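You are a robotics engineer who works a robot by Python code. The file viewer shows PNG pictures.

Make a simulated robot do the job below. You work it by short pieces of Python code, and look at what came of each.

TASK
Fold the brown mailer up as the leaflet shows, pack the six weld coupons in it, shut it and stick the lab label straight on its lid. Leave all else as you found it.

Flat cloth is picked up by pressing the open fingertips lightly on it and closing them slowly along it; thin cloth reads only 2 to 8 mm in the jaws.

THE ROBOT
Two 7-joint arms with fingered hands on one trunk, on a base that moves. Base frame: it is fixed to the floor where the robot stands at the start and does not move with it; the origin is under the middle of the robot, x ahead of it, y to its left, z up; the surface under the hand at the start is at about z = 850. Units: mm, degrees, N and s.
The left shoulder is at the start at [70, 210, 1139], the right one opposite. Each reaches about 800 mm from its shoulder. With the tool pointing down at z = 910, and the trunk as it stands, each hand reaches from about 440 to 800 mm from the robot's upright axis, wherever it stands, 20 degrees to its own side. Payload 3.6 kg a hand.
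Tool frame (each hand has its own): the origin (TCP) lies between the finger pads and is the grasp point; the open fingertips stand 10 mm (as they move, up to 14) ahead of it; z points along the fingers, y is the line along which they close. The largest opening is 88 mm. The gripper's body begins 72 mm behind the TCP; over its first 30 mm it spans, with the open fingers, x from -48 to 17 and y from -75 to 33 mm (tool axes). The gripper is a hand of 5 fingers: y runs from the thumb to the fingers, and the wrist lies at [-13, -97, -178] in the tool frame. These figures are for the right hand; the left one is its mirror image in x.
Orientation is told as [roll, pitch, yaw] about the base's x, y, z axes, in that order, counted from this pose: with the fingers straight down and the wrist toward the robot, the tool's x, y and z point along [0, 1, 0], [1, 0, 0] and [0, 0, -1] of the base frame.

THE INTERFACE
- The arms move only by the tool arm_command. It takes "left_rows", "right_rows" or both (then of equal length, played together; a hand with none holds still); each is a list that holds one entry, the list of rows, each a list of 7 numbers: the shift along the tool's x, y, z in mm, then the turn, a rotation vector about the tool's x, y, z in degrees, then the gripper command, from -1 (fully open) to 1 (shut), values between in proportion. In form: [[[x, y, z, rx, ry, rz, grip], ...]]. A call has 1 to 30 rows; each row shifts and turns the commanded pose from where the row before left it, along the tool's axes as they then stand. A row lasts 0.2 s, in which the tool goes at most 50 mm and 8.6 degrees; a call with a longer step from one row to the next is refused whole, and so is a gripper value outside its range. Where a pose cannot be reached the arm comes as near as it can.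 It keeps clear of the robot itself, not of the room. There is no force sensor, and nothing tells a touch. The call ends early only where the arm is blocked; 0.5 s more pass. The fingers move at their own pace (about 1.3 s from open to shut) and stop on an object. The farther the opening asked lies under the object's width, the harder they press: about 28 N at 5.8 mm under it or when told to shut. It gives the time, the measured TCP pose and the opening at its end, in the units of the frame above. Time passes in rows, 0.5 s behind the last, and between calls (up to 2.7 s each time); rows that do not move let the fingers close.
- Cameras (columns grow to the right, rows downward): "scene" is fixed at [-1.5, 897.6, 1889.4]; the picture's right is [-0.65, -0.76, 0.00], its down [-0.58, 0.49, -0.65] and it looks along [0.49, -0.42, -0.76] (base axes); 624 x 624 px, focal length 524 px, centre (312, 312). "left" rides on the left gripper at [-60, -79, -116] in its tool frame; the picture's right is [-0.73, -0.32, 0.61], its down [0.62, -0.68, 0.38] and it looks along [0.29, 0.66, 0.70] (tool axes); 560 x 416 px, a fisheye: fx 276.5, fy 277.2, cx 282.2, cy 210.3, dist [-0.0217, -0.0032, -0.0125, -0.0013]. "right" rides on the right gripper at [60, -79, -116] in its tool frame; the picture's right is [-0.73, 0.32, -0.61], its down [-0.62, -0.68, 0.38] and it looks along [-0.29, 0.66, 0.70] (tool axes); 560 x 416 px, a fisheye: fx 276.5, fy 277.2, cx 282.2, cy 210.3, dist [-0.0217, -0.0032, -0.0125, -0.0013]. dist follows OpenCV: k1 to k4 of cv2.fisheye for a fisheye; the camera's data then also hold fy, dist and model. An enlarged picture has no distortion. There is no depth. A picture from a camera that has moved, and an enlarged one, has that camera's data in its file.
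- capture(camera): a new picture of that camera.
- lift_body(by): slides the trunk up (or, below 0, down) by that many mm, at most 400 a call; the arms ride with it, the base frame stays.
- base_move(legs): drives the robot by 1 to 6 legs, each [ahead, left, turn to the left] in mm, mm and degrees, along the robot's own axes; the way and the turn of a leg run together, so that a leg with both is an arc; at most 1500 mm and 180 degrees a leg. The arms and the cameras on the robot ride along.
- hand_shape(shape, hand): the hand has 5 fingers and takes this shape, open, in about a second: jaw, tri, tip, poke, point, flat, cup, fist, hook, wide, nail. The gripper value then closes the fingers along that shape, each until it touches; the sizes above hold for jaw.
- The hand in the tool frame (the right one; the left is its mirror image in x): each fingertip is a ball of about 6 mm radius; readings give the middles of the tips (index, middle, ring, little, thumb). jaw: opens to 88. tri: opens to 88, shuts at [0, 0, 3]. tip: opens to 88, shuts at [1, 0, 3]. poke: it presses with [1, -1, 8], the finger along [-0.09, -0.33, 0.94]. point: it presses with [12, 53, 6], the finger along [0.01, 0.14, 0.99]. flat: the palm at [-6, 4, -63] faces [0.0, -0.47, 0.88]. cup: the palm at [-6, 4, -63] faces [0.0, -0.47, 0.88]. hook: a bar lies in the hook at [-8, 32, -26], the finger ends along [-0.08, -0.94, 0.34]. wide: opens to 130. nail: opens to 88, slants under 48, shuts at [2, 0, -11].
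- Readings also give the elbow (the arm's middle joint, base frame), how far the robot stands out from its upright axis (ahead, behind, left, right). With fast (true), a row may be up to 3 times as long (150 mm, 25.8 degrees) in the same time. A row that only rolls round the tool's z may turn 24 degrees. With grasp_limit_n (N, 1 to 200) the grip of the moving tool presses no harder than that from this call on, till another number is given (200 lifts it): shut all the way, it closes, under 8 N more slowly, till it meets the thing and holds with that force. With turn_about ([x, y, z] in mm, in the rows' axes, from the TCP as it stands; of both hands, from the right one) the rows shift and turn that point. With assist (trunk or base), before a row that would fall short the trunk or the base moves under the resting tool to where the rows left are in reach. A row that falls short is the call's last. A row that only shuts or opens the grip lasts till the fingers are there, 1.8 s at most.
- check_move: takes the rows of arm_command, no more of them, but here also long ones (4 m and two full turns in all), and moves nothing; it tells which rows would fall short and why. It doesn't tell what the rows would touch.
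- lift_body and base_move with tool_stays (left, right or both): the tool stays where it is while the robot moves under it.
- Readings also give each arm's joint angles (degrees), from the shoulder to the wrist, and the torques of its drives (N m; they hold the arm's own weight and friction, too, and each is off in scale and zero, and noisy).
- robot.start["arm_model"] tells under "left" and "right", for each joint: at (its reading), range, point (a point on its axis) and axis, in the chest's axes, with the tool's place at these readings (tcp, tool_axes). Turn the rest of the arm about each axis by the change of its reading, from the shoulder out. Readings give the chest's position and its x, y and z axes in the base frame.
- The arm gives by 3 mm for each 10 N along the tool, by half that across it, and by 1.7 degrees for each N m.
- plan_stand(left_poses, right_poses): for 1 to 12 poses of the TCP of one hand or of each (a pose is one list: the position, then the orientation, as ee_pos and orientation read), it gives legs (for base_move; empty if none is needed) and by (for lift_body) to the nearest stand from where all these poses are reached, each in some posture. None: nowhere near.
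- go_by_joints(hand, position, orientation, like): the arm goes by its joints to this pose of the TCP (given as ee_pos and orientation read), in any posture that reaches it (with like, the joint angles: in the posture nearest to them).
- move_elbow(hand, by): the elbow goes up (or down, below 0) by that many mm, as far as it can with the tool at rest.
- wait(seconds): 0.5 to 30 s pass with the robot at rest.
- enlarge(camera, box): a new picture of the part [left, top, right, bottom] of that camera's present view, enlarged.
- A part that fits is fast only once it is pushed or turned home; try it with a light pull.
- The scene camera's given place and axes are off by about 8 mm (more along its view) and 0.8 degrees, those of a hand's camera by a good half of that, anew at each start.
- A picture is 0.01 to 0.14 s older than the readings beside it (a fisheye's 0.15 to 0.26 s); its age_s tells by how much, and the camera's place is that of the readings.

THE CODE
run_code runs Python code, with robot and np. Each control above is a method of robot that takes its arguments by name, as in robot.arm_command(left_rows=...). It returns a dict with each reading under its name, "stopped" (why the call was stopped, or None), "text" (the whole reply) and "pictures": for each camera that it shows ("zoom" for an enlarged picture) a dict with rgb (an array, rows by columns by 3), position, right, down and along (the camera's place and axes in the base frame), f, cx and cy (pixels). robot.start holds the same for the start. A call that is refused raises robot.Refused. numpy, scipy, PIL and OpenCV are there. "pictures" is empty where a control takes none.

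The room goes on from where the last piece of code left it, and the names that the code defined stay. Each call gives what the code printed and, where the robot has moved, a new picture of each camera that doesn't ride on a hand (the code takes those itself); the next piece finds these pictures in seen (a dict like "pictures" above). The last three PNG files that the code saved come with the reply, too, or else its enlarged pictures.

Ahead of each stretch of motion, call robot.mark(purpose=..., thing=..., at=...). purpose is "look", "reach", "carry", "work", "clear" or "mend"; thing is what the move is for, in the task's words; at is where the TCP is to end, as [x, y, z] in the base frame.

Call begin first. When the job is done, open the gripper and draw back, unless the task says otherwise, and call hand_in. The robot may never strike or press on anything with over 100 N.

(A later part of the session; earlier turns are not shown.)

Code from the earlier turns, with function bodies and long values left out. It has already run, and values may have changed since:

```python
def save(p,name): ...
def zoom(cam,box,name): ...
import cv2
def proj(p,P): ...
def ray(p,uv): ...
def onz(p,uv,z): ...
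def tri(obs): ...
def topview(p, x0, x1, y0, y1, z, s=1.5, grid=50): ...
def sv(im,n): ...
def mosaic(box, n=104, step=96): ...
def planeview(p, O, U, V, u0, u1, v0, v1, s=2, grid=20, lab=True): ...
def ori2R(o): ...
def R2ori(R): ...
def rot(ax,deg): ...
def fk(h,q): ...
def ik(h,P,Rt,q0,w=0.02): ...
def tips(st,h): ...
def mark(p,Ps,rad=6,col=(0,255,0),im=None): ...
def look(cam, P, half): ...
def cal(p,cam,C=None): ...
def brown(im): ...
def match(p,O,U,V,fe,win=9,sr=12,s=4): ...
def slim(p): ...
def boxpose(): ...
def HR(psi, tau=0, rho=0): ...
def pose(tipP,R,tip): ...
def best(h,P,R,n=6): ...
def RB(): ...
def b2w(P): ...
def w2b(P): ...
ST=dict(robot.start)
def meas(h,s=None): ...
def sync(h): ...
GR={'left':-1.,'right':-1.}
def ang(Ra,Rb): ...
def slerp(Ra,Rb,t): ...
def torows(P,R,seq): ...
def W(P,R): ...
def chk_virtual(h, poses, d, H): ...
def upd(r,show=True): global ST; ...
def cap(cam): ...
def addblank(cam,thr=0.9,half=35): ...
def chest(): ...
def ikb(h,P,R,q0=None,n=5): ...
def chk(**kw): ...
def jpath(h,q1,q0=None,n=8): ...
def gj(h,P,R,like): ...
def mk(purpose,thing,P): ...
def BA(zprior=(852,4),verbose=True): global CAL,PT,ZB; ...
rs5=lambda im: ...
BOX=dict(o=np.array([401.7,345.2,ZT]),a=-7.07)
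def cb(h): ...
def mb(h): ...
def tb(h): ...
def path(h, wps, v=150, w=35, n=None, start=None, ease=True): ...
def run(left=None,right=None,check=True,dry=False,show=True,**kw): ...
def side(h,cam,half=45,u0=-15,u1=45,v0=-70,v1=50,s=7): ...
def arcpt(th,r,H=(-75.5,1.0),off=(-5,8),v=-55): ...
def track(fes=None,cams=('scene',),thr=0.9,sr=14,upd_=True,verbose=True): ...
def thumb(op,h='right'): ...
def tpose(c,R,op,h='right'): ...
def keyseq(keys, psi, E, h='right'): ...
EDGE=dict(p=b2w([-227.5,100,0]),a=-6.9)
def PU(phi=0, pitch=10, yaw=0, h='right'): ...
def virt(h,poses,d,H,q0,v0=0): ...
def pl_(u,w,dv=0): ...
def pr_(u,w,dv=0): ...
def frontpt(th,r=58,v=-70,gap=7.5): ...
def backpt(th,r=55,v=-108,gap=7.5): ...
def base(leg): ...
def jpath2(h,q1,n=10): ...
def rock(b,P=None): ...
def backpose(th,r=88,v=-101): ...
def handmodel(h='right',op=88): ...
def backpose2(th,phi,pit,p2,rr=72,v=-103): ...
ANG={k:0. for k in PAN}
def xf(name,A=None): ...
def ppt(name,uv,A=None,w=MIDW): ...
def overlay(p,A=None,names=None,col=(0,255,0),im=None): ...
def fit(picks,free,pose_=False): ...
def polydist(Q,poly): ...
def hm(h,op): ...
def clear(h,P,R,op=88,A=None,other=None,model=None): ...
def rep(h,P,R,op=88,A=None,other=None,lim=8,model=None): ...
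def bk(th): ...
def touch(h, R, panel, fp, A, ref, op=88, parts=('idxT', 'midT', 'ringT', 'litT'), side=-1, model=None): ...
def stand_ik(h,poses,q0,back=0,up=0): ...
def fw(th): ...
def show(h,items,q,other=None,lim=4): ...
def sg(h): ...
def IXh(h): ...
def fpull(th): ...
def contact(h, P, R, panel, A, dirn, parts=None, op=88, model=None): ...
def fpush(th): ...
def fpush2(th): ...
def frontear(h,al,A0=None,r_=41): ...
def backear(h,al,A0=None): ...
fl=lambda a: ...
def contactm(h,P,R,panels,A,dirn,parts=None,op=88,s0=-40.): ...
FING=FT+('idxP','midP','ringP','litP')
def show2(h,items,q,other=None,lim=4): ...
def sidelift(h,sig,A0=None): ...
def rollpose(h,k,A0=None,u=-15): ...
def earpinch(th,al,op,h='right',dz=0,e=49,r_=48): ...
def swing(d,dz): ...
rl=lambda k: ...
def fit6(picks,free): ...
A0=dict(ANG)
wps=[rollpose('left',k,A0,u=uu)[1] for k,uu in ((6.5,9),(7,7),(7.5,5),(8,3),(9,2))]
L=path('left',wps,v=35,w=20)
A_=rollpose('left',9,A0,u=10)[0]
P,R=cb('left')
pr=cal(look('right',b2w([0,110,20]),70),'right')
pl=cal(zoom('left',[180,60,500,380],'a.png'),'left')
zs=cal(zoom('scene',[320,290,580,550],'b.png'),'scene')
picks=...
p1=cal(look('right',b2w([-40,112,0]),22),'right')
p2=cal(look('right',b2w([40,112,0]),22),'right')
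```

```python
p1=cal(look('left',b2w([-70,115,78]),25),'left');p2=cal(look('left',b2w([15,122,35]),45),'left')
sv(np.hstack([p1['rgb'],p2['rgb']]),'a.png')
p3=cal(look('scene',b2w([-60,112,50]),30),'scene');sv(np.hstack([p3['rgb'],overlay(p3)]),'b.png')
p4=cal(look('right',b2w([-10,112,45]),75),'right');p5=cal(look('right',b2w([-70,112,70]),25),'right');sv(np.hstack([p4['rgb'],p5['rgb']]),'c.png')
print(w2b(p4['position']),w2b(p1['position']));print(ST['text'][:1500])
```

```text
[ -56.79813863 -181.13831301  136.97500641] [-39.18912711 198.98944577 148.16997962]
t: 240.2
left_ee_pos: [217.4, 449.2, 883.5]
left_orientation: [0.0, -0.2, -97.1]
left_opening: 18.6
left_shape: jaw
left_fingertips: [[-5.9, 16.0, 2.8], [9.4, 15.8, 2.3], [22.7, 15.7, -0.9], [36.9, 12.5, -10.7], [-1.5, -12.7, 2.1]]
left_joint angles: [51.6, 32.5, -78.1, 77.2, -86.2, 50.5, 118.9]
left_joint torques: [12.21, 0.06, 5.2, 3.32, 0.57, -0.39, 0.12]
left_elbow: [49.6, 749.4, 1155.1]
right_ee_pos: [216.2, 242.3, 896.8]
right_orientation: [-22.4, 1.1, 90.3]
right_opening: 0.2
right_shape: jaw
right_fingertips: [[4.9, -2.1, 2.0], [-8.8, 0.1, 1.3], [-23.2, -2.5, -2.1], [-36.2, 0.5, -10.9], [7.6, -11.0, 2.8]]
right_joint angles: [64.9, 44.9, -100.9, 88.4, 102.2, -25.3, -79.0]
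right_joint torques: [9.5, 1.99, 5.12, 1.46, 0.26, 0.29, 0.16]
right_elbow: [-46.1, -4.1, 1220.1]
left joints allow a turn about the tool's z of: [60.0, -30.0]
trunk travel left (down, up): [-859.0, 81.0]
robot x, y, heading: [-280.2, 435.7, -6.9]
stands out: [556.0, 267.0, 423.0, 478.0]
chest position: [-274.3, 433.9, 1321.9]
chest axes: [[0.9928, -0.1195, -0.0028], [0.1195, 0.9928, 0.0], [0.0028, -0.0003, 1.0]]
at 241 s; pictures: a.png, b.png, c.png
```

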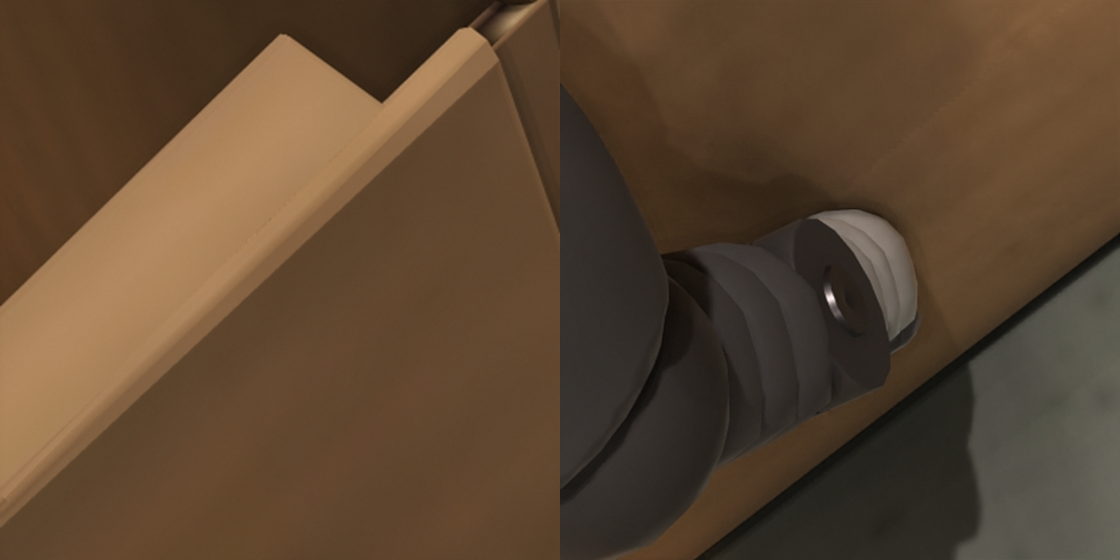

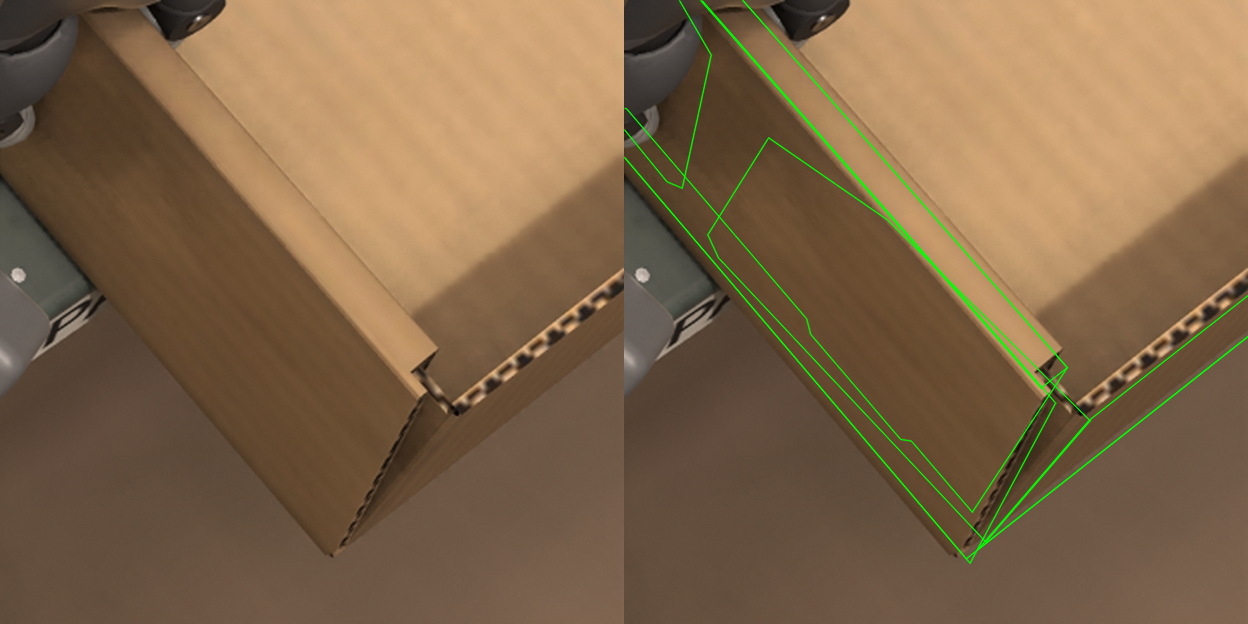

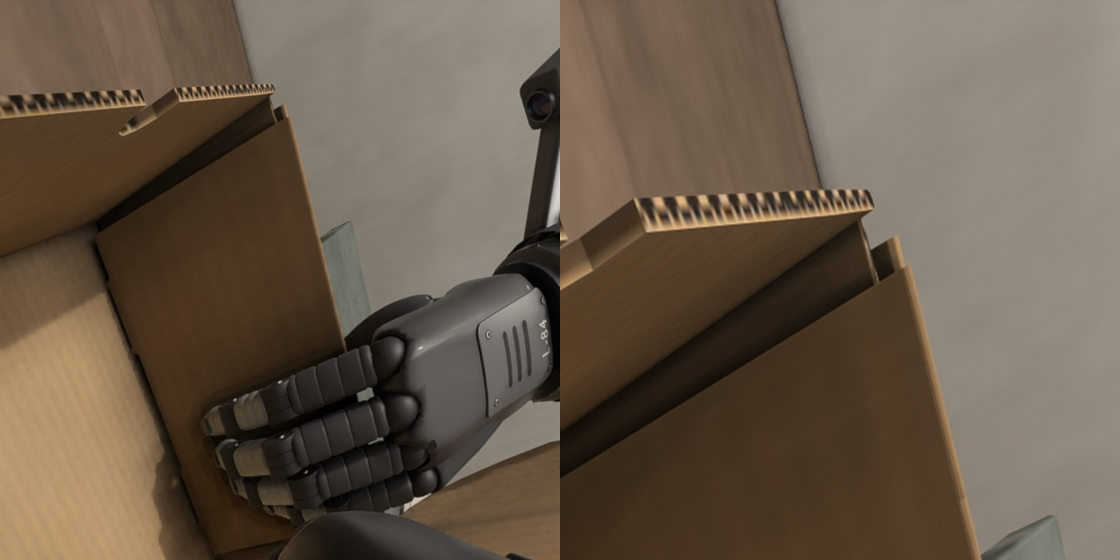

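```python
P,R=cb('left')
mk('look','tabs of the left side wall',P)
ok=run(left=[(P,R,1-38/44)]*2)
pr2=cal(look('right',b2w([-10,112,45]),75),'right')
p1=cal(look('right',b2w([-40,112,0]),22),'right')
sv(np.hstack([pr2['rgb'],p1['rgb']]),'a.png');print(tb('left').round(1))
zs=cal(zoom('scene',[320,290,580,550],'b.png'),'scene')
```

```text
left box [ 18.  120.4  32.1] ori [  0.   -0.2 -97.1] open 36.3 q [ 52.  33. -78.  77. -86.  50. 119.] dev [ 0.   1.2 -0.2] 0.5
right box [ 36.2 -87.1  46.6] ori [-22.4   1.1  90.3] open 0.2 q [  65.   45. -101.   88.  102.  -25.  -79.] dev [-1.7 -0.3 -0.8] 0.2
[[ 12.   96.7  29.1]
 [ 26.2  95.4  29.6]
 [ 39.8  95.4  32.2]
 [ 52.   91.8  41.5]
 [ 19.2 145.3  29.2]]
at 243 s; pictures: scene, a.png, b.png
```

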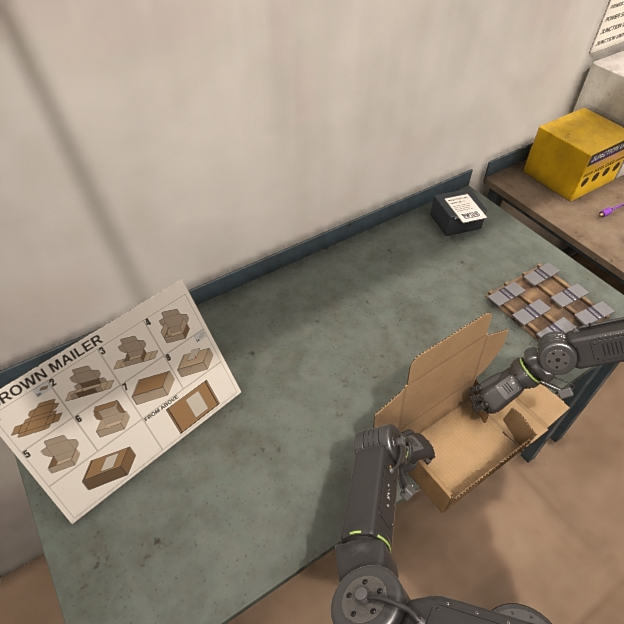

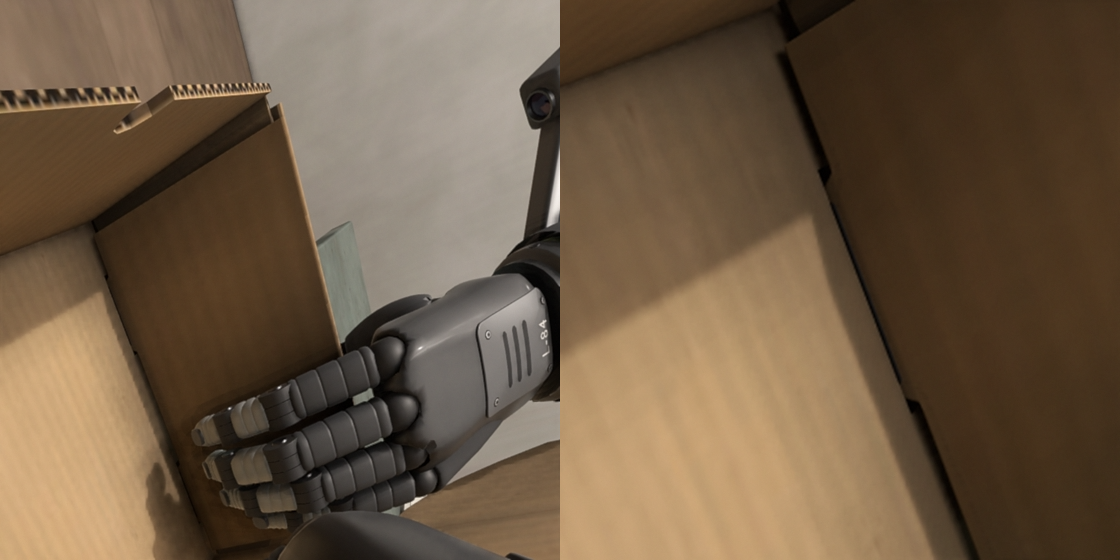

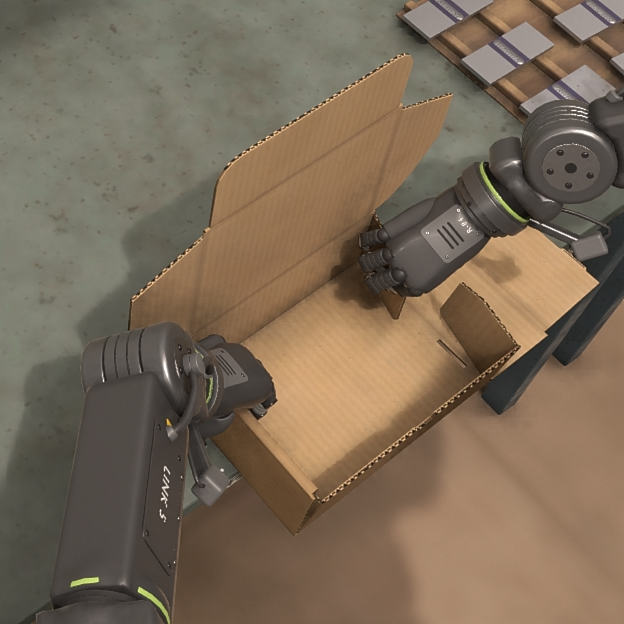

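```python
picks=[(zs,'dustR',(274,-176),(452,95)),(zs,'dustL',(274,176),(131,296)),(zs,'inR',(-71.5,-279.5),(598,284)),(zs,'front',(-155,-115.5),(519,347)),(zs,'front',(-155,115.5),(321,502)),(zs,'outL',(-78,118.5),(295,533)),(zs,'beR',(80,-183.5),(399,318)),(zs,'feR',(-137,-187.5),(463,283))]
fit(picks,['back','front','beR','feR'],True)
e=w2b(EDGE['p']);n=rot([0,0,1],EDGE['a']-BOX['a'])[:,0]
def edgeu(v):
    e=w2b(EDGE['p']);n=rot([0,0,1],EDGE['a']-BOX['a'])[:,0];return e[0]-(v-e[1])*n[1]/n[0]
print('edge',[round(edgeu(v),1) for v in (120,0,-120,-250)],'chest',w2b(ST['chest position']).round(),cb('right')[0],cb('left')[0])
RT2=np.array([ # sig,be,rho,tau,op,psi,u
 (0,0,36,46,80,14,-55),(12,3,37,45,78,20,-54),(28,6,39,40,72,36,-46),(44,8,42,30,66,54,-30),(58,10,43,25,66,66,-12),(70,14,44,24,66,74,0),(85,28,46,26,66,82,5),(90,42,48,26,66,87,8)],float)
def lift2(h,k,A0=None):
    S='R' if h=='right' else 'L';s=sg(h);A=dict(A0 or ANG)
    sig,be,rho,tau,op,psi,u=[np.interp(k,np.arange(len(RT2)),RT2[:,i]) for i in range(7)]
    A.update({'out'+S:sig,'sp'+S:be/2,'in'+S:be/2})
    R=HR(s*psi,tau);Rp,t=xf('in'+S,A);nm,C,r=hm(h,op);P=ppt('in'+S,(u,-s*(203+rho)),A)[0]-R@C[0]
    P,R=contactm(h,P,R,['in'+S],A,Rp[:,2],FING,op,s0=-60)
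    return A,(P,R,1-op/44)
A0=dict(ANG,beR=86)
items=[(k,)+lift2('right',k,A0) for k in range(8)]+[(k+4,)+rollpose('right',k,A0,u=8) for k in (4,5,6,7,8,9)]
oth=('left',*cb('left'),18)
q=ST['right_joint angles']
for tag,A,(P,R,g) in items[::-1]:
    r=ikb('right',P,R,q);q=r[0];nm,C,rr=hm('right',44*(1-g));Rp,t=xf('inR',A);loc=((P+C[0]@R.T)-t)@Rp
    print(tag,P.round(),q.round(),r[1:3],'idx flat',loc.round(),rep('right',P,R,op=44*(1-g),A=A,other=oth,lim=8))
print([ (j['range']) for j in robot.start['arm_model']['right']['joints']] if 'joints' in robot.start['arm_model']['right'] else robot.start['arm_model']['right'])
```

```text
{'back': 86.5, 'front': 84.7, 'beR': 105.3, 'feR': 76.6} dpose [ 3.08  1.82 -0.2 ] res [-0.3 -2.   0.6  2.   0.8  2.   1.4 -0.3 -0.  -0.4 -1.5  0.8 -0.5 -1.5
 -0.4 -1.1]
edge [np.float64(-13.5), np.float64(-16.4), np.float64(-19.3), np.float64(-22.4)] chest [-473.   54.  472.] [ 35.3065004  -88.75854596  47.44143174] [ 14.66157113 117.21103621  32.34318182]
13 [  13. -115.   32.] [ 53.  41. -80.  74. 105. -53. -75.] (np.float64(0.0), 28) idx flat [   8. -253.   -6.] beR:thT-1,thM+3,ringT+6,litT+6 | outR:thT-1,thM+3,idxT+7,midT+7 | inR:idxT+0,midT+0,ringT+0,litT+2
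12 [  13. -110.   36.] [ 53.  41. -79.  75. 106. -53. -75.] (np.float64(0.0), 28) idx flat [   8. -254.   -6.] beR:thT+0,thM+2,thB+8 | outR:thT+1,thM+2,thB+5 | spR:thB+5,thM+5 | inR:idxT+0,midT+0,ringT+1,litT+5
11 [  13. -104.   41.] [ 52.  41. -78.  75. 107. -53. -76.] (np.float64(0.0), 28) idx flat [   8. -255.   -6.] beR:thT+1,thM+1 | outR:thT+1,thM+1,thB+3 | spR:thM+2,thB+3 | inR:idxT+0,midT+0,ringT+2,litT+8
10 [ 13. -95.  58.] [ 49.  41. -72.  75. 113. -55. -81.] (np.float64(0.0), 26) idx flat [   8. -259.   -6.] beR:thT-1,thM-1 | outR:thM+0,thT+0 | spR:thM+0,thT+6 | inR:idxT+0,midT+0,ringT+2,thM+6
9 [ 13. -93.  81.] [ 45.  42. -64.  74. 121. -59. -89.] (np.float64(0.0), 22) idx flat [   8. -261.   -6.] beR:thT+0,thM+7 | outR:thT+1,thM+1 | spR:thT+1,thM+1 | inR:midT+0,idxT+0,ringT+3,thM+5
8 [  13. -103.   97.] [ 43.  43. -61.  73. 126. -63. -93.] (np.float64(0.0), 18) idx flat [   8. -257.   -7.] inR:midT+0,idxT+0,ringT+3
7 [  11. -126.  112.] [ 41.  47. -57.  76. 127. -63. -91.] (np.float64(0.0), 18) idx flat [   8. -251.   -6.] inR:midT+0,idxT+0,ringT+3
6 [   5. -149.  116.] [ 34.  50. -49.  80. 125. -61. -88.] (np.float64(0.0), 20) idx flat [   5. -249.   -6.] inR:idxT+0,midT+1,ringT+5
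5 [  -5. -195.  111.] [ 24.  55. -38.  84. 121. -58. -85.] (np.float64(0.0), 23) idx flat [   0. -247.   -6.] inR:idxT+0,midT+3,midP+3,ringT+8
4 [ -22. -225.   95.] [  9.  54. -22.  86. 118. -56. -84.] (np.float64(0.0), 25) idx flat [ -12. -246.  -11.] inR:midP+0,midT+0,idxT+5,idxP+7
3 [ -46. -250.   65.] [ -8.  44.  -2.  88. 114. -54. -88.] (np.float64(0.0), 27) idx flat [ -30. -245.  -17.] inR:midP+0,midT+0,idxT+6,idxP+6
2 [ -70. -262.   19.] [ -17.   22.   16.   84.  112.  -53. -100.] (np.float64(0.0), 28) idx flat [ -46. -242.  -23.] inR:midP+0,midT+0,idxP+3,idxT+5
1 [ -83. -261.  -31.] [ -17.    6.   26.   77.  114.  -52. -115.] (np.float64(0.0), 29) idx flat [ -54. -240.  -30.] inR:midP+0,midT+0,ringT+6,ringP+6
0 [ -86. -252.  -66.] [ -14.    1.   30.   69.  117.  -52. -126.] (np.float64(0.0), 24) idx flat [ -55. -239.  -36.] inR:midP+0,midT+0,ringP+2,ringT+2
{'at': [85.29, 56.87, -73.19, 112.11, -117.57, 80.89, -125.9], 'range': [[-66.0, 170.0], [-23.0, 147.0], [-147.0, 147.0], [2.0, 144.0], [-164.0, 164.0], [-81.0, 81.0], [-172.0, 172.0]], 'point': [[67.2, -142.6, 0.3], [67.2, -210.5, 0.3], [117.4, -287.6, -3.8], [258.3, -452.2, -6.6], [333.9, -394.5, 15.6], [444.1, -236.1, 60.1], [477.3, -236.0, 16.3]], 'axis': [[0.0, -1.0, -0.0002], [-0.0796, 0.0002, -0.9968], [0.5449, -0.8374, -0.0437], [-0.1652, -0.1583, 0.9735], [0.5565, 0.7999, 0.2245], [-0.6453, 0.5863, -0.4897], [0.6048, 0.0006, -0.7964]], 'slides': [False, False, False, False, False, False, False], 'tcp': [541.6, -223.3, -117.4], 'tool_axes': [[-0.0004, 1.0, 0.0004], [1.0, 0.0004, 0.0038], [0.0038, 0.0004, -1.0]]}
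at 243 s; pictures: none, as the robot has not moved
```

```python
Rl=HR(-90,-1)
wl=[((13,117,70),HR(-91,0),1-55/44),((11,110,99),Rl,-1),((7,52,99),Rl,-1),((6,45,70),Rl,-1),((6,45,20),Rl,-1)]
show2('left',[(i,ANG,(np.array(P,float),R,g)) for i,(P,R,g) in enumerate(wl)],ST['left_joint angles'],other=('right',*cb('right'),2),lim=12)
mk('reach','floor of the mailer, to hold it down',(6,45,7))
L=path('left',wl,v=150);L+=path('left',[((6,45,7),Rl,-1)],start=wl[-1][:2],n=2)
ok=run(left=L)
zs=cal(zoom('scene',[320,290,580,550],'b.png'),'scene');sv(overlay(zs),'c.png');print(tb('left').round(1))
```

```text
0 [ 13. 117.  70.] [ 63.  36. -91.  83. -79.  46. 124.] (np.float64(0.0), 35) 
1 [ 11. 110.  99.] [ 67.  37. -93.  88. -81.  46. 131.] (np.float64(0.0), 35) 
2 [ 7. 52. 99.] [ 67.  29. -92.  86. -87.  46. 139.] (np.float64(0.0), 33) 
3 [ 6. 45. 70.] [ 62.  26. -89.  82. -89.  46. 137.] (np.float64(0.0), 35) spL:thT+10 | inL:thT+8
4 [ 6. 45. 20.] [ 55.  23. -87.  73. -90.  44. 130.] (np.float64(0.0), 37) base:midT+7,idxT+8,thT+9,ringT+10 | inL:thT+8 | table:midT+10,idxT+10,thT+12
left box [ 7.1 45.6 13.5] ori [  0.4  -0.4 -95.4] open 85.9 q [ 50.  22. -80.  72. -93.  46. 127.] dev [1.1 0.6 6.5] 1.5
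right box [ 32.1 -88.8  47.9] ori [-22.5   1.2  90.2] open 0.2 q [  65.   45. -101.   88.  102.  -25.  -79.] dev [-3.2 -0.   0.5] 0.2
[[ 2.3 -0.7 11.6]
 [16.1 -1.  10.8]
 [30.7 -4.1 13.4]
 [42.1 -0.2 29.3]
 [ 7.3 95.7 11.8]]
at 247 s; pictures: scene, b.png, c.png
```

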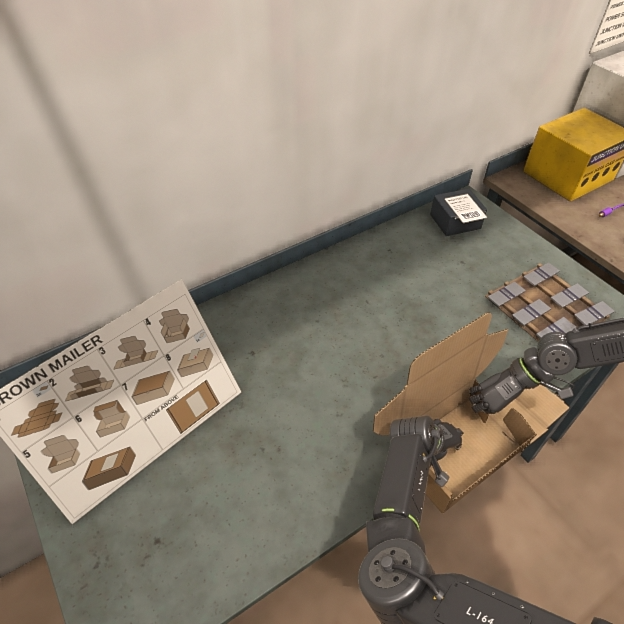

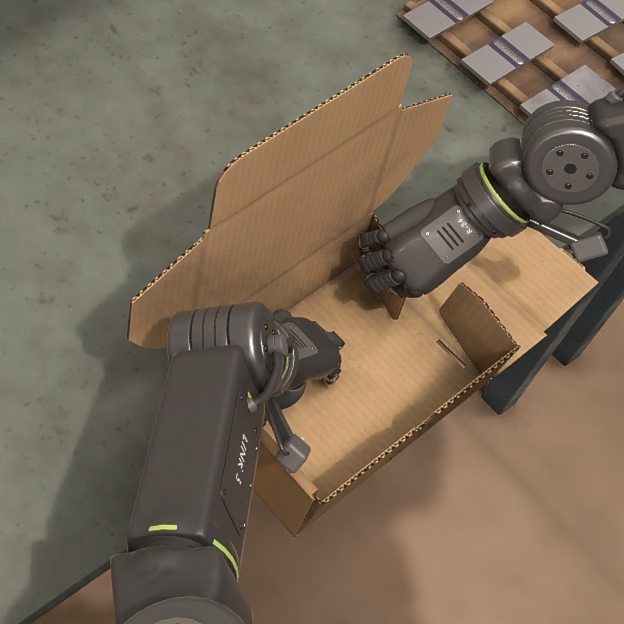

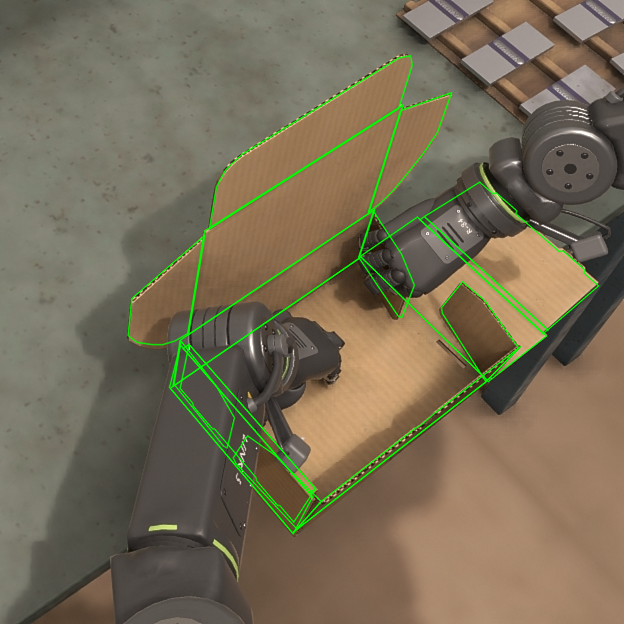

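```python
Pr,Rr=cb('right')
RT2[0,6]=-50;RT2[1,6]=-50;RT2[2,6]=-43
A0=dict(ANG,beR=86,back=84)
P0,R0_,g0=lift2('right',0,A0)[1]
Rsw=Rr
w1=[(Pr+[-1,-17,0],Rsw,1.0)]
w2=[(Pr+[-1,-18,0],Rsw,1-30/44)]
w3=[(Pr+[-14,-20,55],Rsw,1-34/44),((-15,-165,112),slerp(Rsw,R0_,0.2),1-50/44),((-95,-228,75),slerp(Rsw,R0_,0.6),g0),((-140,-262,-5),slerp(Rsw,R0_,0.92),g0),(P0+[-52,-12,-4],R0_,g0),(P0+[-25,-6,-10],R0_,g0),(P0+[0,0,-9],R0_,g0)]
GRs=GR['right'];GR['right']=w2[0][2]
seq=path('right',w3,v=170,w=38,start=w2[0][:2]);GR['right']=GRs
oth=('left',*cb('left'),88)
show2('right',[(i,A0,x) for i,x in enumerate(seq)],ST['right_joint angles'],other=oth,lim=15)
print(run(right=w1+w2+seq,dry=True))
```

```text
0 [  30. -107.   64.] [ 44.  47. -69.  90.  88. -42. -79.] (np.float64(0.0), 39) beR:thT+2,thM+2
1 [  23. -109.   96.] [ 48.  51. -71.  96.  88. -43. -74.] (np.float64(0.0), 38) beR:thT+14
2 [   9. -128.  106.] [ 41.  56. -63. 101.  88. -40. -72.] (np.float64(0.0), 41) 
3 [  -7. -152.  110.] [ 26.  59. -49. 105.  89. -38. -73.] (np.float64(0.0), 39) 
4 [ -23. -171.  108.] [ 10.  59. -33. 108.  90. -36. -75.] (np.float64(0.0), 36) 
5 [ -40. -185.  100.] [ -5.  56. -19. 110.  91. -34. -78.] (np.float64(0.0), 34) 
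6 [ -58. -199.   92.] [-17.  48.  -5. 110.  92. -36. -83.] (np.float64(0.0), 34) 
7 [ -75. -212.   84.] [-24.  35.   7. 110.  92. -42. -88.] (np.float64(0.0), 34) 
8 [ -92. -226.   76.] [-27.  26.  15. 110.  94. -45. -92.] (np.float64(0.0), 34) 
9 [-105. -236.   57.] [-29.  18.  19. 106.  98. -47. -99.] (np.float64(0.0), 34) 
10 [-117. -245.   36.] [ -29.   12.   22.  101.  103.  -48. -105.] (np.float64(0.0), 33) 
11 [-129. -254.   14.] [ -29.    8.   25.   96.  109.  -49. -111.] (np.float64(0.0), 31) 
12 [-140. -262.   -8.] [ -28.    4.   28.   89.  115.  -51. -116.] (np.float64(0.0), 27) 
13 [-136. -263.  -41.] [ -23.    2.   30.   79.  118.  -53. -122.] (np.float64(0.0), 25) 
14 [-129. -263.  -71.] [ -18.    1.   32.   69.  120.  -56. -128.] (np.float64(0.0), 24) 
15 [ -97. -256.  -76.] [ -13.    1.   31.   65.  118.  -55. -129.] (np.float64(0.0), 24) inR:midP+12,midT+12,ringP+15,ringT+15
16 [ -81. -252.  -75.] [ -11.    1.   31.   64.  117.  -54. -128.] (np.float64(0.0), 24) inR:midP+9,midT+9,ringP+10,ringT+11
CHECK: every row is in reach
right 
False
at 247 s; pictures: scene
```

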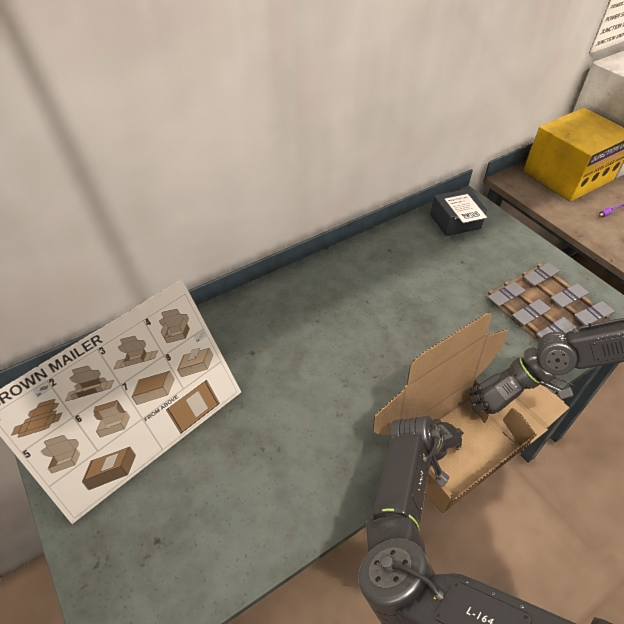

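```python
mk('clear','rear right ear of the mailer',w3[0][0])
ok=run(right=path('right',w1,n=2)+w2,show=False)
mk('reach','right side wall of the mailer',w3[-1][0])
ok=ok and run(right=seq)
zs=cal(zoom('scene',[320,290,580,550],'b.png'),'scene');sv(overlay(zs,A0),'c.png')
pr=cal(cap('right'),'right');sv(np.hstack([pr['rgb'],overlay(pr,A0)]),'a.png')
```

```text
left box [ 7.1 41.1 11.4] ori [  0.3  -0.6 -95.3] open 86.7 q [ 50.  22. -80.  71. -93.  46. 126.] dev [ 1.1 -3.9  4.4] 1.6
right box [ -82.4 -252.7  -75.5] ori [ -0.1 -45.9   8.8] open 79.6 q [ -15.    9.   16.   64.  137.  -46. -136.] dev [-1.4 -0.8 -0. ] 0.3
at 253 s; pictures: scene, b.png, c.png, a.png
```

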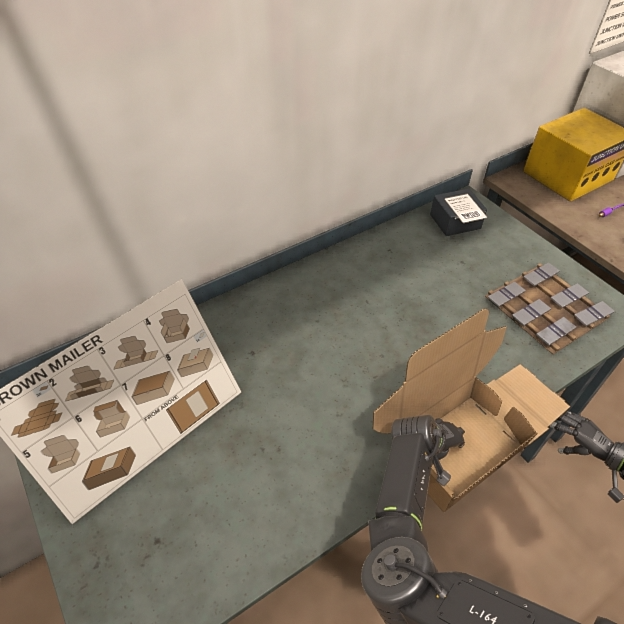

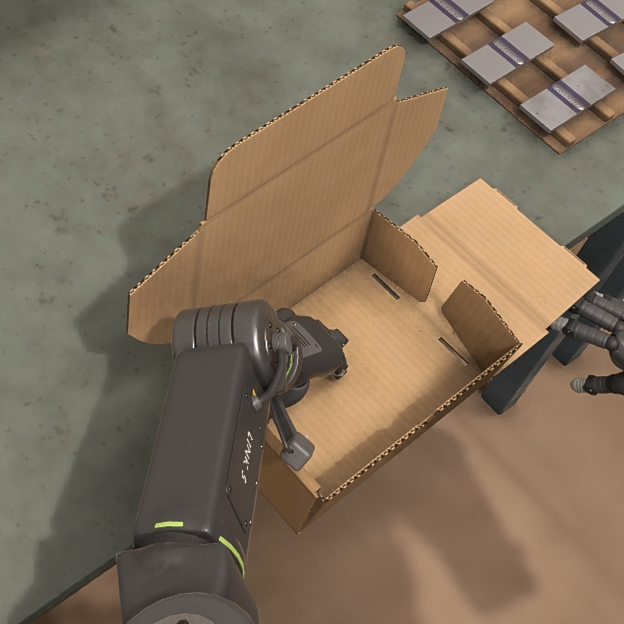

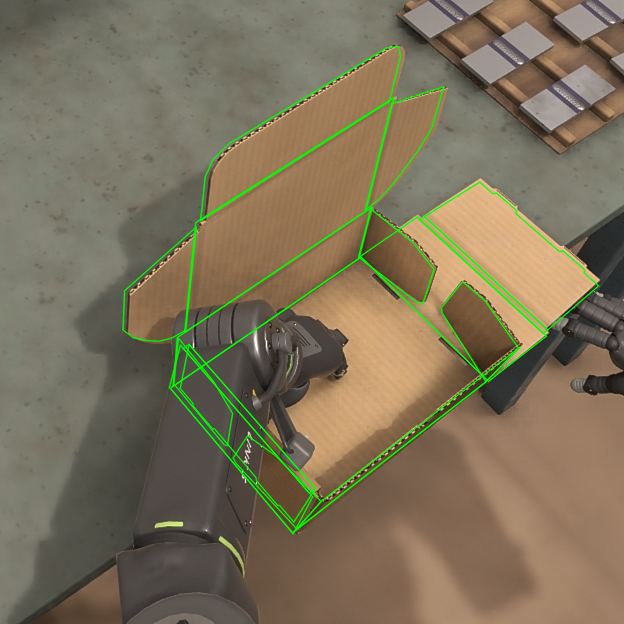

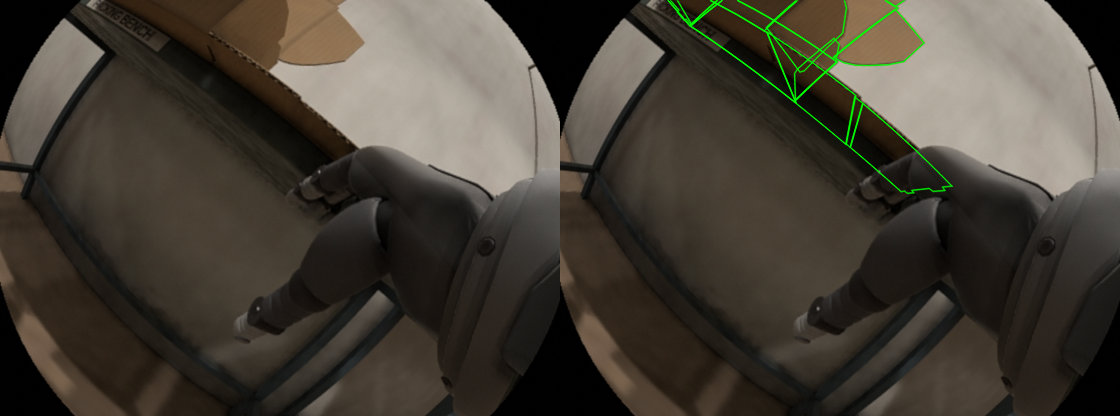

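```python
ANG.update(back=84.5,beR=86);BOX['o']=b2w([0,-1,0]);A0=dict(ANG)
wps=[lift2('right',k,A0)[1] for k in np.arange(0,5.01,0.5)]
mk('work','right side wall of the mailer',wps[-1][0])
ok=run(right=path('right',wps,v=100,w=30))
A_=lift2('right',5,A0)[0]
zs=cal(zoom('scene',[320,290,580,550],'b.png'),'scene');sv(overlay(zs,A_),'c.png')
pr=cal(cap('right'),'right');pl=cal(cap('left'),'left');sv(np.hstack([overlay(pl,A_),overlay(pr,A_)]),'a.png')
```

```text
left box [ 6.6 44.6 13.5] ori [  0.4  -0.6 -95.5] open 86.0 q [ 50.  22. -80.  72. -93.  46. 127.] dev [ 0.6 -1.4  6.5] 1.6
right box [  -7.3 -194.2  111.8] ori [  0.1 -23.8  68.4] open 69.6 q [ 18.  49. -26.  84. 112. -64. -81.] dev [-2.2  0.7  1. ] 0.2
at 257 s; pictures: scene, b.png, c.png, a.png
```

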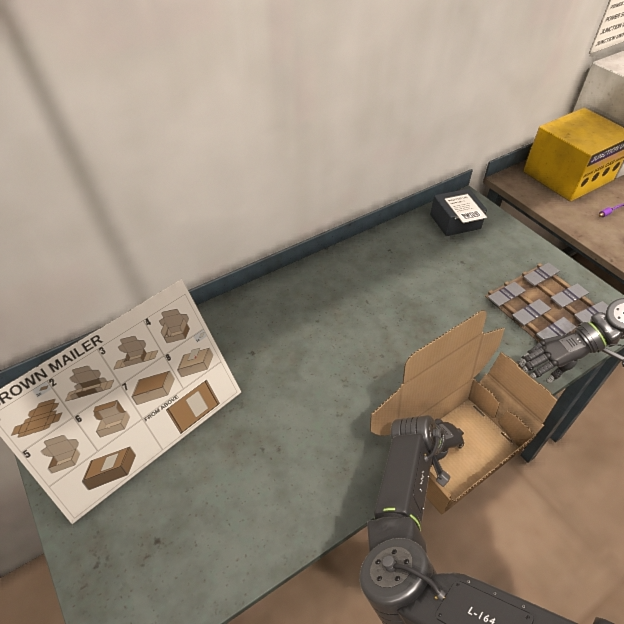

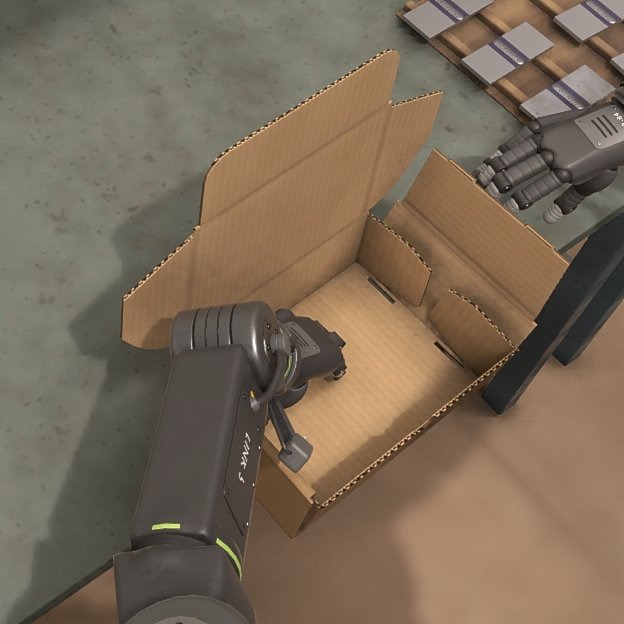

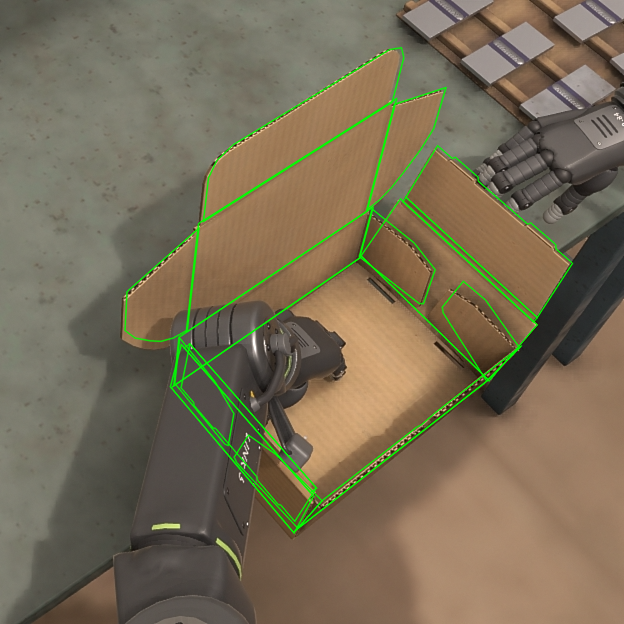

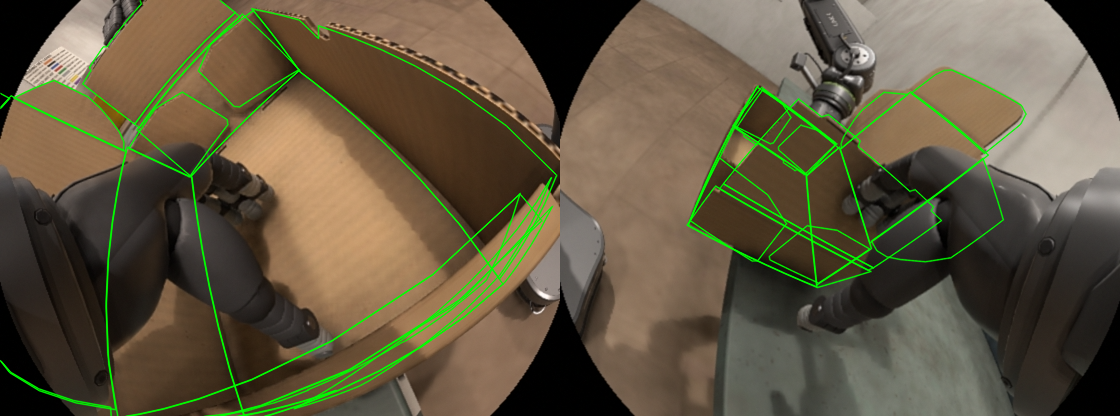

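```python
picks=[(zs,'dustR',(274,-176),(442,92)),(zs,'dustL',(274,176),(123,297)),(zs,'front',(-155,-115.5),(517,349)),(zs,'front',(-155,115.5),(320,504)),(zs,'outL',(-78,118.5),(293,537)),(zs,'outR',(-78,-196.5),(537,325)),(zs,'outR',(78,-196.5),(399,200)),(zs,'base',(77,-114),(357,262))]
ANG['outR']=70;fit(picks,['back','front','outR'],True);A0=dict(ANG,feR=88,beR=88)
it=[(k,)+lift2('right',k,A0) for k in (5.5,6,6.5,7)]+[(k,)+rollpose('right',k,A0,u=5) for k in (3.5,4,4.5,5,5.5,6)]
show2('right',it,ST['right_joint angles'],other=('left',*cb('left'),88),lim=12)
wps=[x[2] for x in it]
mk('work','right inner panel of the mailer',wps[-1][0])
ok=run(right=path('right',wps,v=65,w=25))
A_=it[-1][1]
zs=cal(zoom('scene',[320,290,580,550],'b.png'),'scene');sv(overlay(zs,A_),'c.png')
pr=cal(zoom('right',[60,60,380,380],'a.png'),'right');sv(np.hstack([pr['rgb'],overlay(pr,A_)]),'a.png')
```

```text
{'back': 84.6, 'front': 85.3, 'outR': 66.4} dpose [-0.66  4.32  0.34] res [ 0.5 -1.7  0.8  0.1  0.9 -0.9 -0.5  0.5 -0.6  0.5 -0.   0.9  0.7  0.6
 -1.7 -0.4]
5.5 [  -0. -173.  116.] [ 30.  52. -44.  82. 123. -59. -87.] (np.float64(0.0), 22) inR:idxT+0,midT+2,ringT+7,midP+11
6 [   5. -149.  116.] [ 35.  50. -50.  79. 125. -61. -89.] (np.float64(0.0), 20) inR:idxT+0,midT+1,ringT+5
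6.5 [   8. -137.  115.] [ 38.  48. -54.  77. 126. -62. -90.] (np.float64(0.0), 19) inR:idxT+0,midT+0,ringT+4
7 [  11. -126.  112.] [ 41.  46. -57.  75. 127. -63. -92.] (np.float64(0.0), 18) inR:midT+0,idxT+0,ringT+3
3.5 [   9. -112.  105.] [ 42.  45. -59.  75. 126. -62. -92.] (np.float64(0.0), 19) inR:midT+0,idxT+0,ringT+3
4 [  10. -103.   97.] [ 43.  43. -61.  73. 126. -63. -93.] (np.float64(0.0), 18) outR:thT+10 | spR:thT+10 | inR:midT+0,idxT+0,ringT+3
4.5 [ 10. -97.  90.] [ 44.  42. -63.  73. 123. -61. -91.] (np.float64(0.0), 20) beR:thT+7 | outR:thT+5,thM+7 | spR:thT+5,thM+8 | inR:midT+0,idxT+0,ringT+3,thT+9
5 [ 10. -93.  81.] [ 45.  42. -64.  74. 121. -59. -89.] (np.float64(0.0), 22) beR:thT+3,thM+8 | outR:thT+1,thM+1 | spR:thT+1,thM+1 | inR:midT+0,idxT+0,ringT+3,thM+5
5.5 [ 10. -92.  69.] [ 47.  41. -68.  75. 116. -57. -85.] (np.float64(0.0), 24) feR:thT+12 | beR:thT+1,thM+1 | outR:thT-2,thM-2 | spR:thT+0,thM+0 | inR:idxT+0,midT+0,ringT+3,thM+4
6 [ 10. -95.  58.] [ 49.  41. -72.  75. 112. -55. -81.] (np.float64(0.0), 26) beR:thT+1,thM+1 | outR:thM+0,thT+0,thB+8 | spR:thM+0,thT+6,thB+8 | inR:idxT+0,midT+0,ringT+2,thM+6
left box [ 8.7 41.3 11.3] ori [  0.3  -0.3 -95.4] open 86.1 q [ 50.  22. -80.  71. -93.  46. 126.] dev [ 1.3 -0.5  4.3] 1.3
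right box [  9.4 -95.7  60.8] ori [ 0.  -9.8 84.8] open 43.6 q [ 36.  36. -48.  76.  95. -67. -77.] dev [-0.6 -0.3  2.9] 0.2
at 260 s; pictures: scene, b.png, c.png, a.png
```

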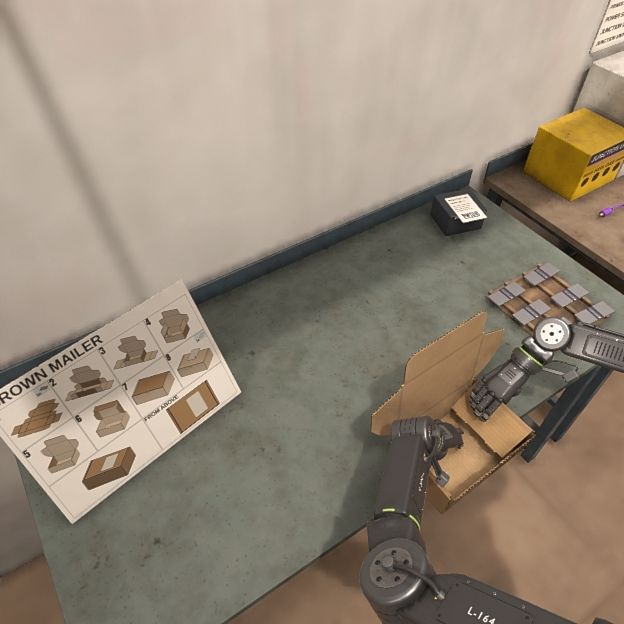

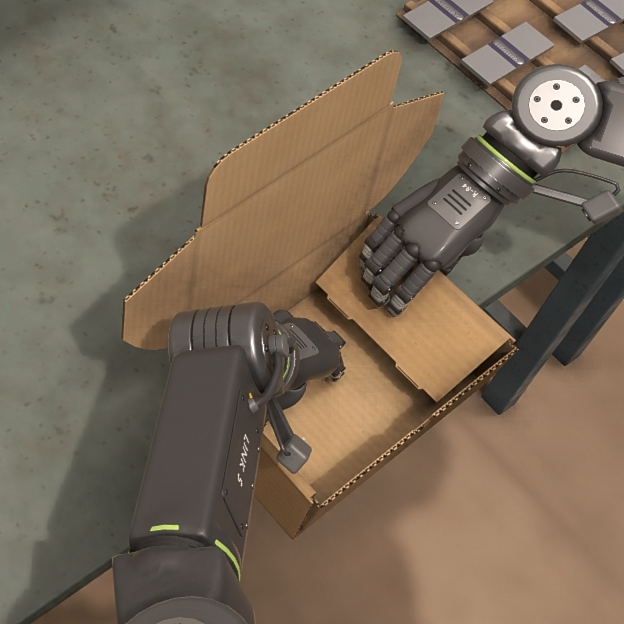

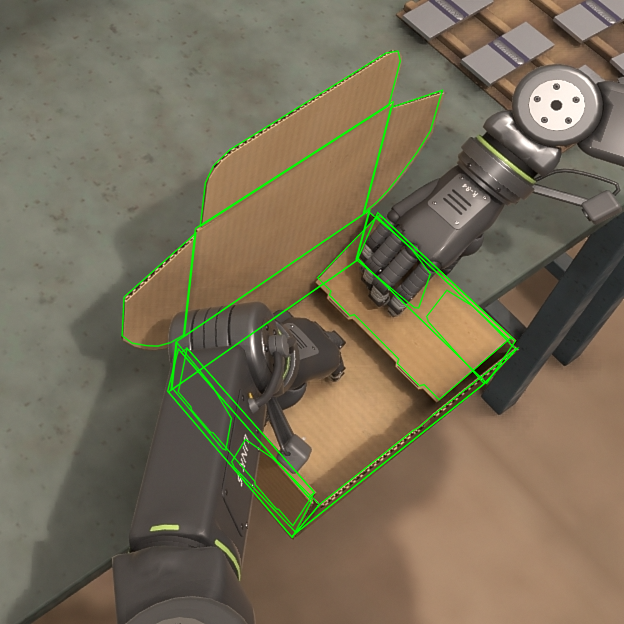

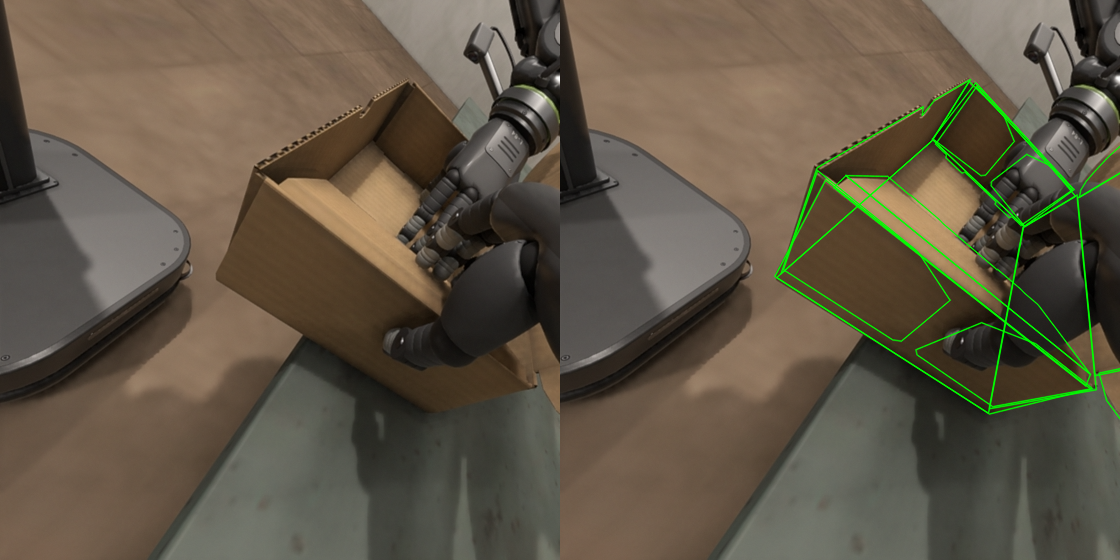

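```python
print(tb('right').round(1),ST['right_fingertips'],GR)
pl=cal(look('left',b2w([0,-112,45]),90),'left')
p2=cal(look('right',b2w([-70,-112,78]),25),'right')
sv(np.hstack([pl['rgb'],overlay(pl,A_)]),'a.png');sv(p2['rgb'],'b.png')
p3=cal(look('scene',b2w([0,-100,70]),52),'scene');sv(p3['rgb'],'c.png')
```

```text
[[   4.7  -68.4   62.3]
 [  18.   -67.9   62.9]
 [  33.   -71.2   64.8]
 [  45.8  -70.1   75.3]
 [   9.5 -122.4   53.3]] [[4.8, 27.2, 3.2], [-8.5, 27.8, 2.7], [-23.5, 24.9, 0.2], [-36.3, 27.7, -9.9], [-0.1, -27.6, 2.8]] {'left': -0.9999999999999999, 'right': np.float64(-0.34090909090909083)}
at 260 s; pictures: a.png, b.png, c.png
```

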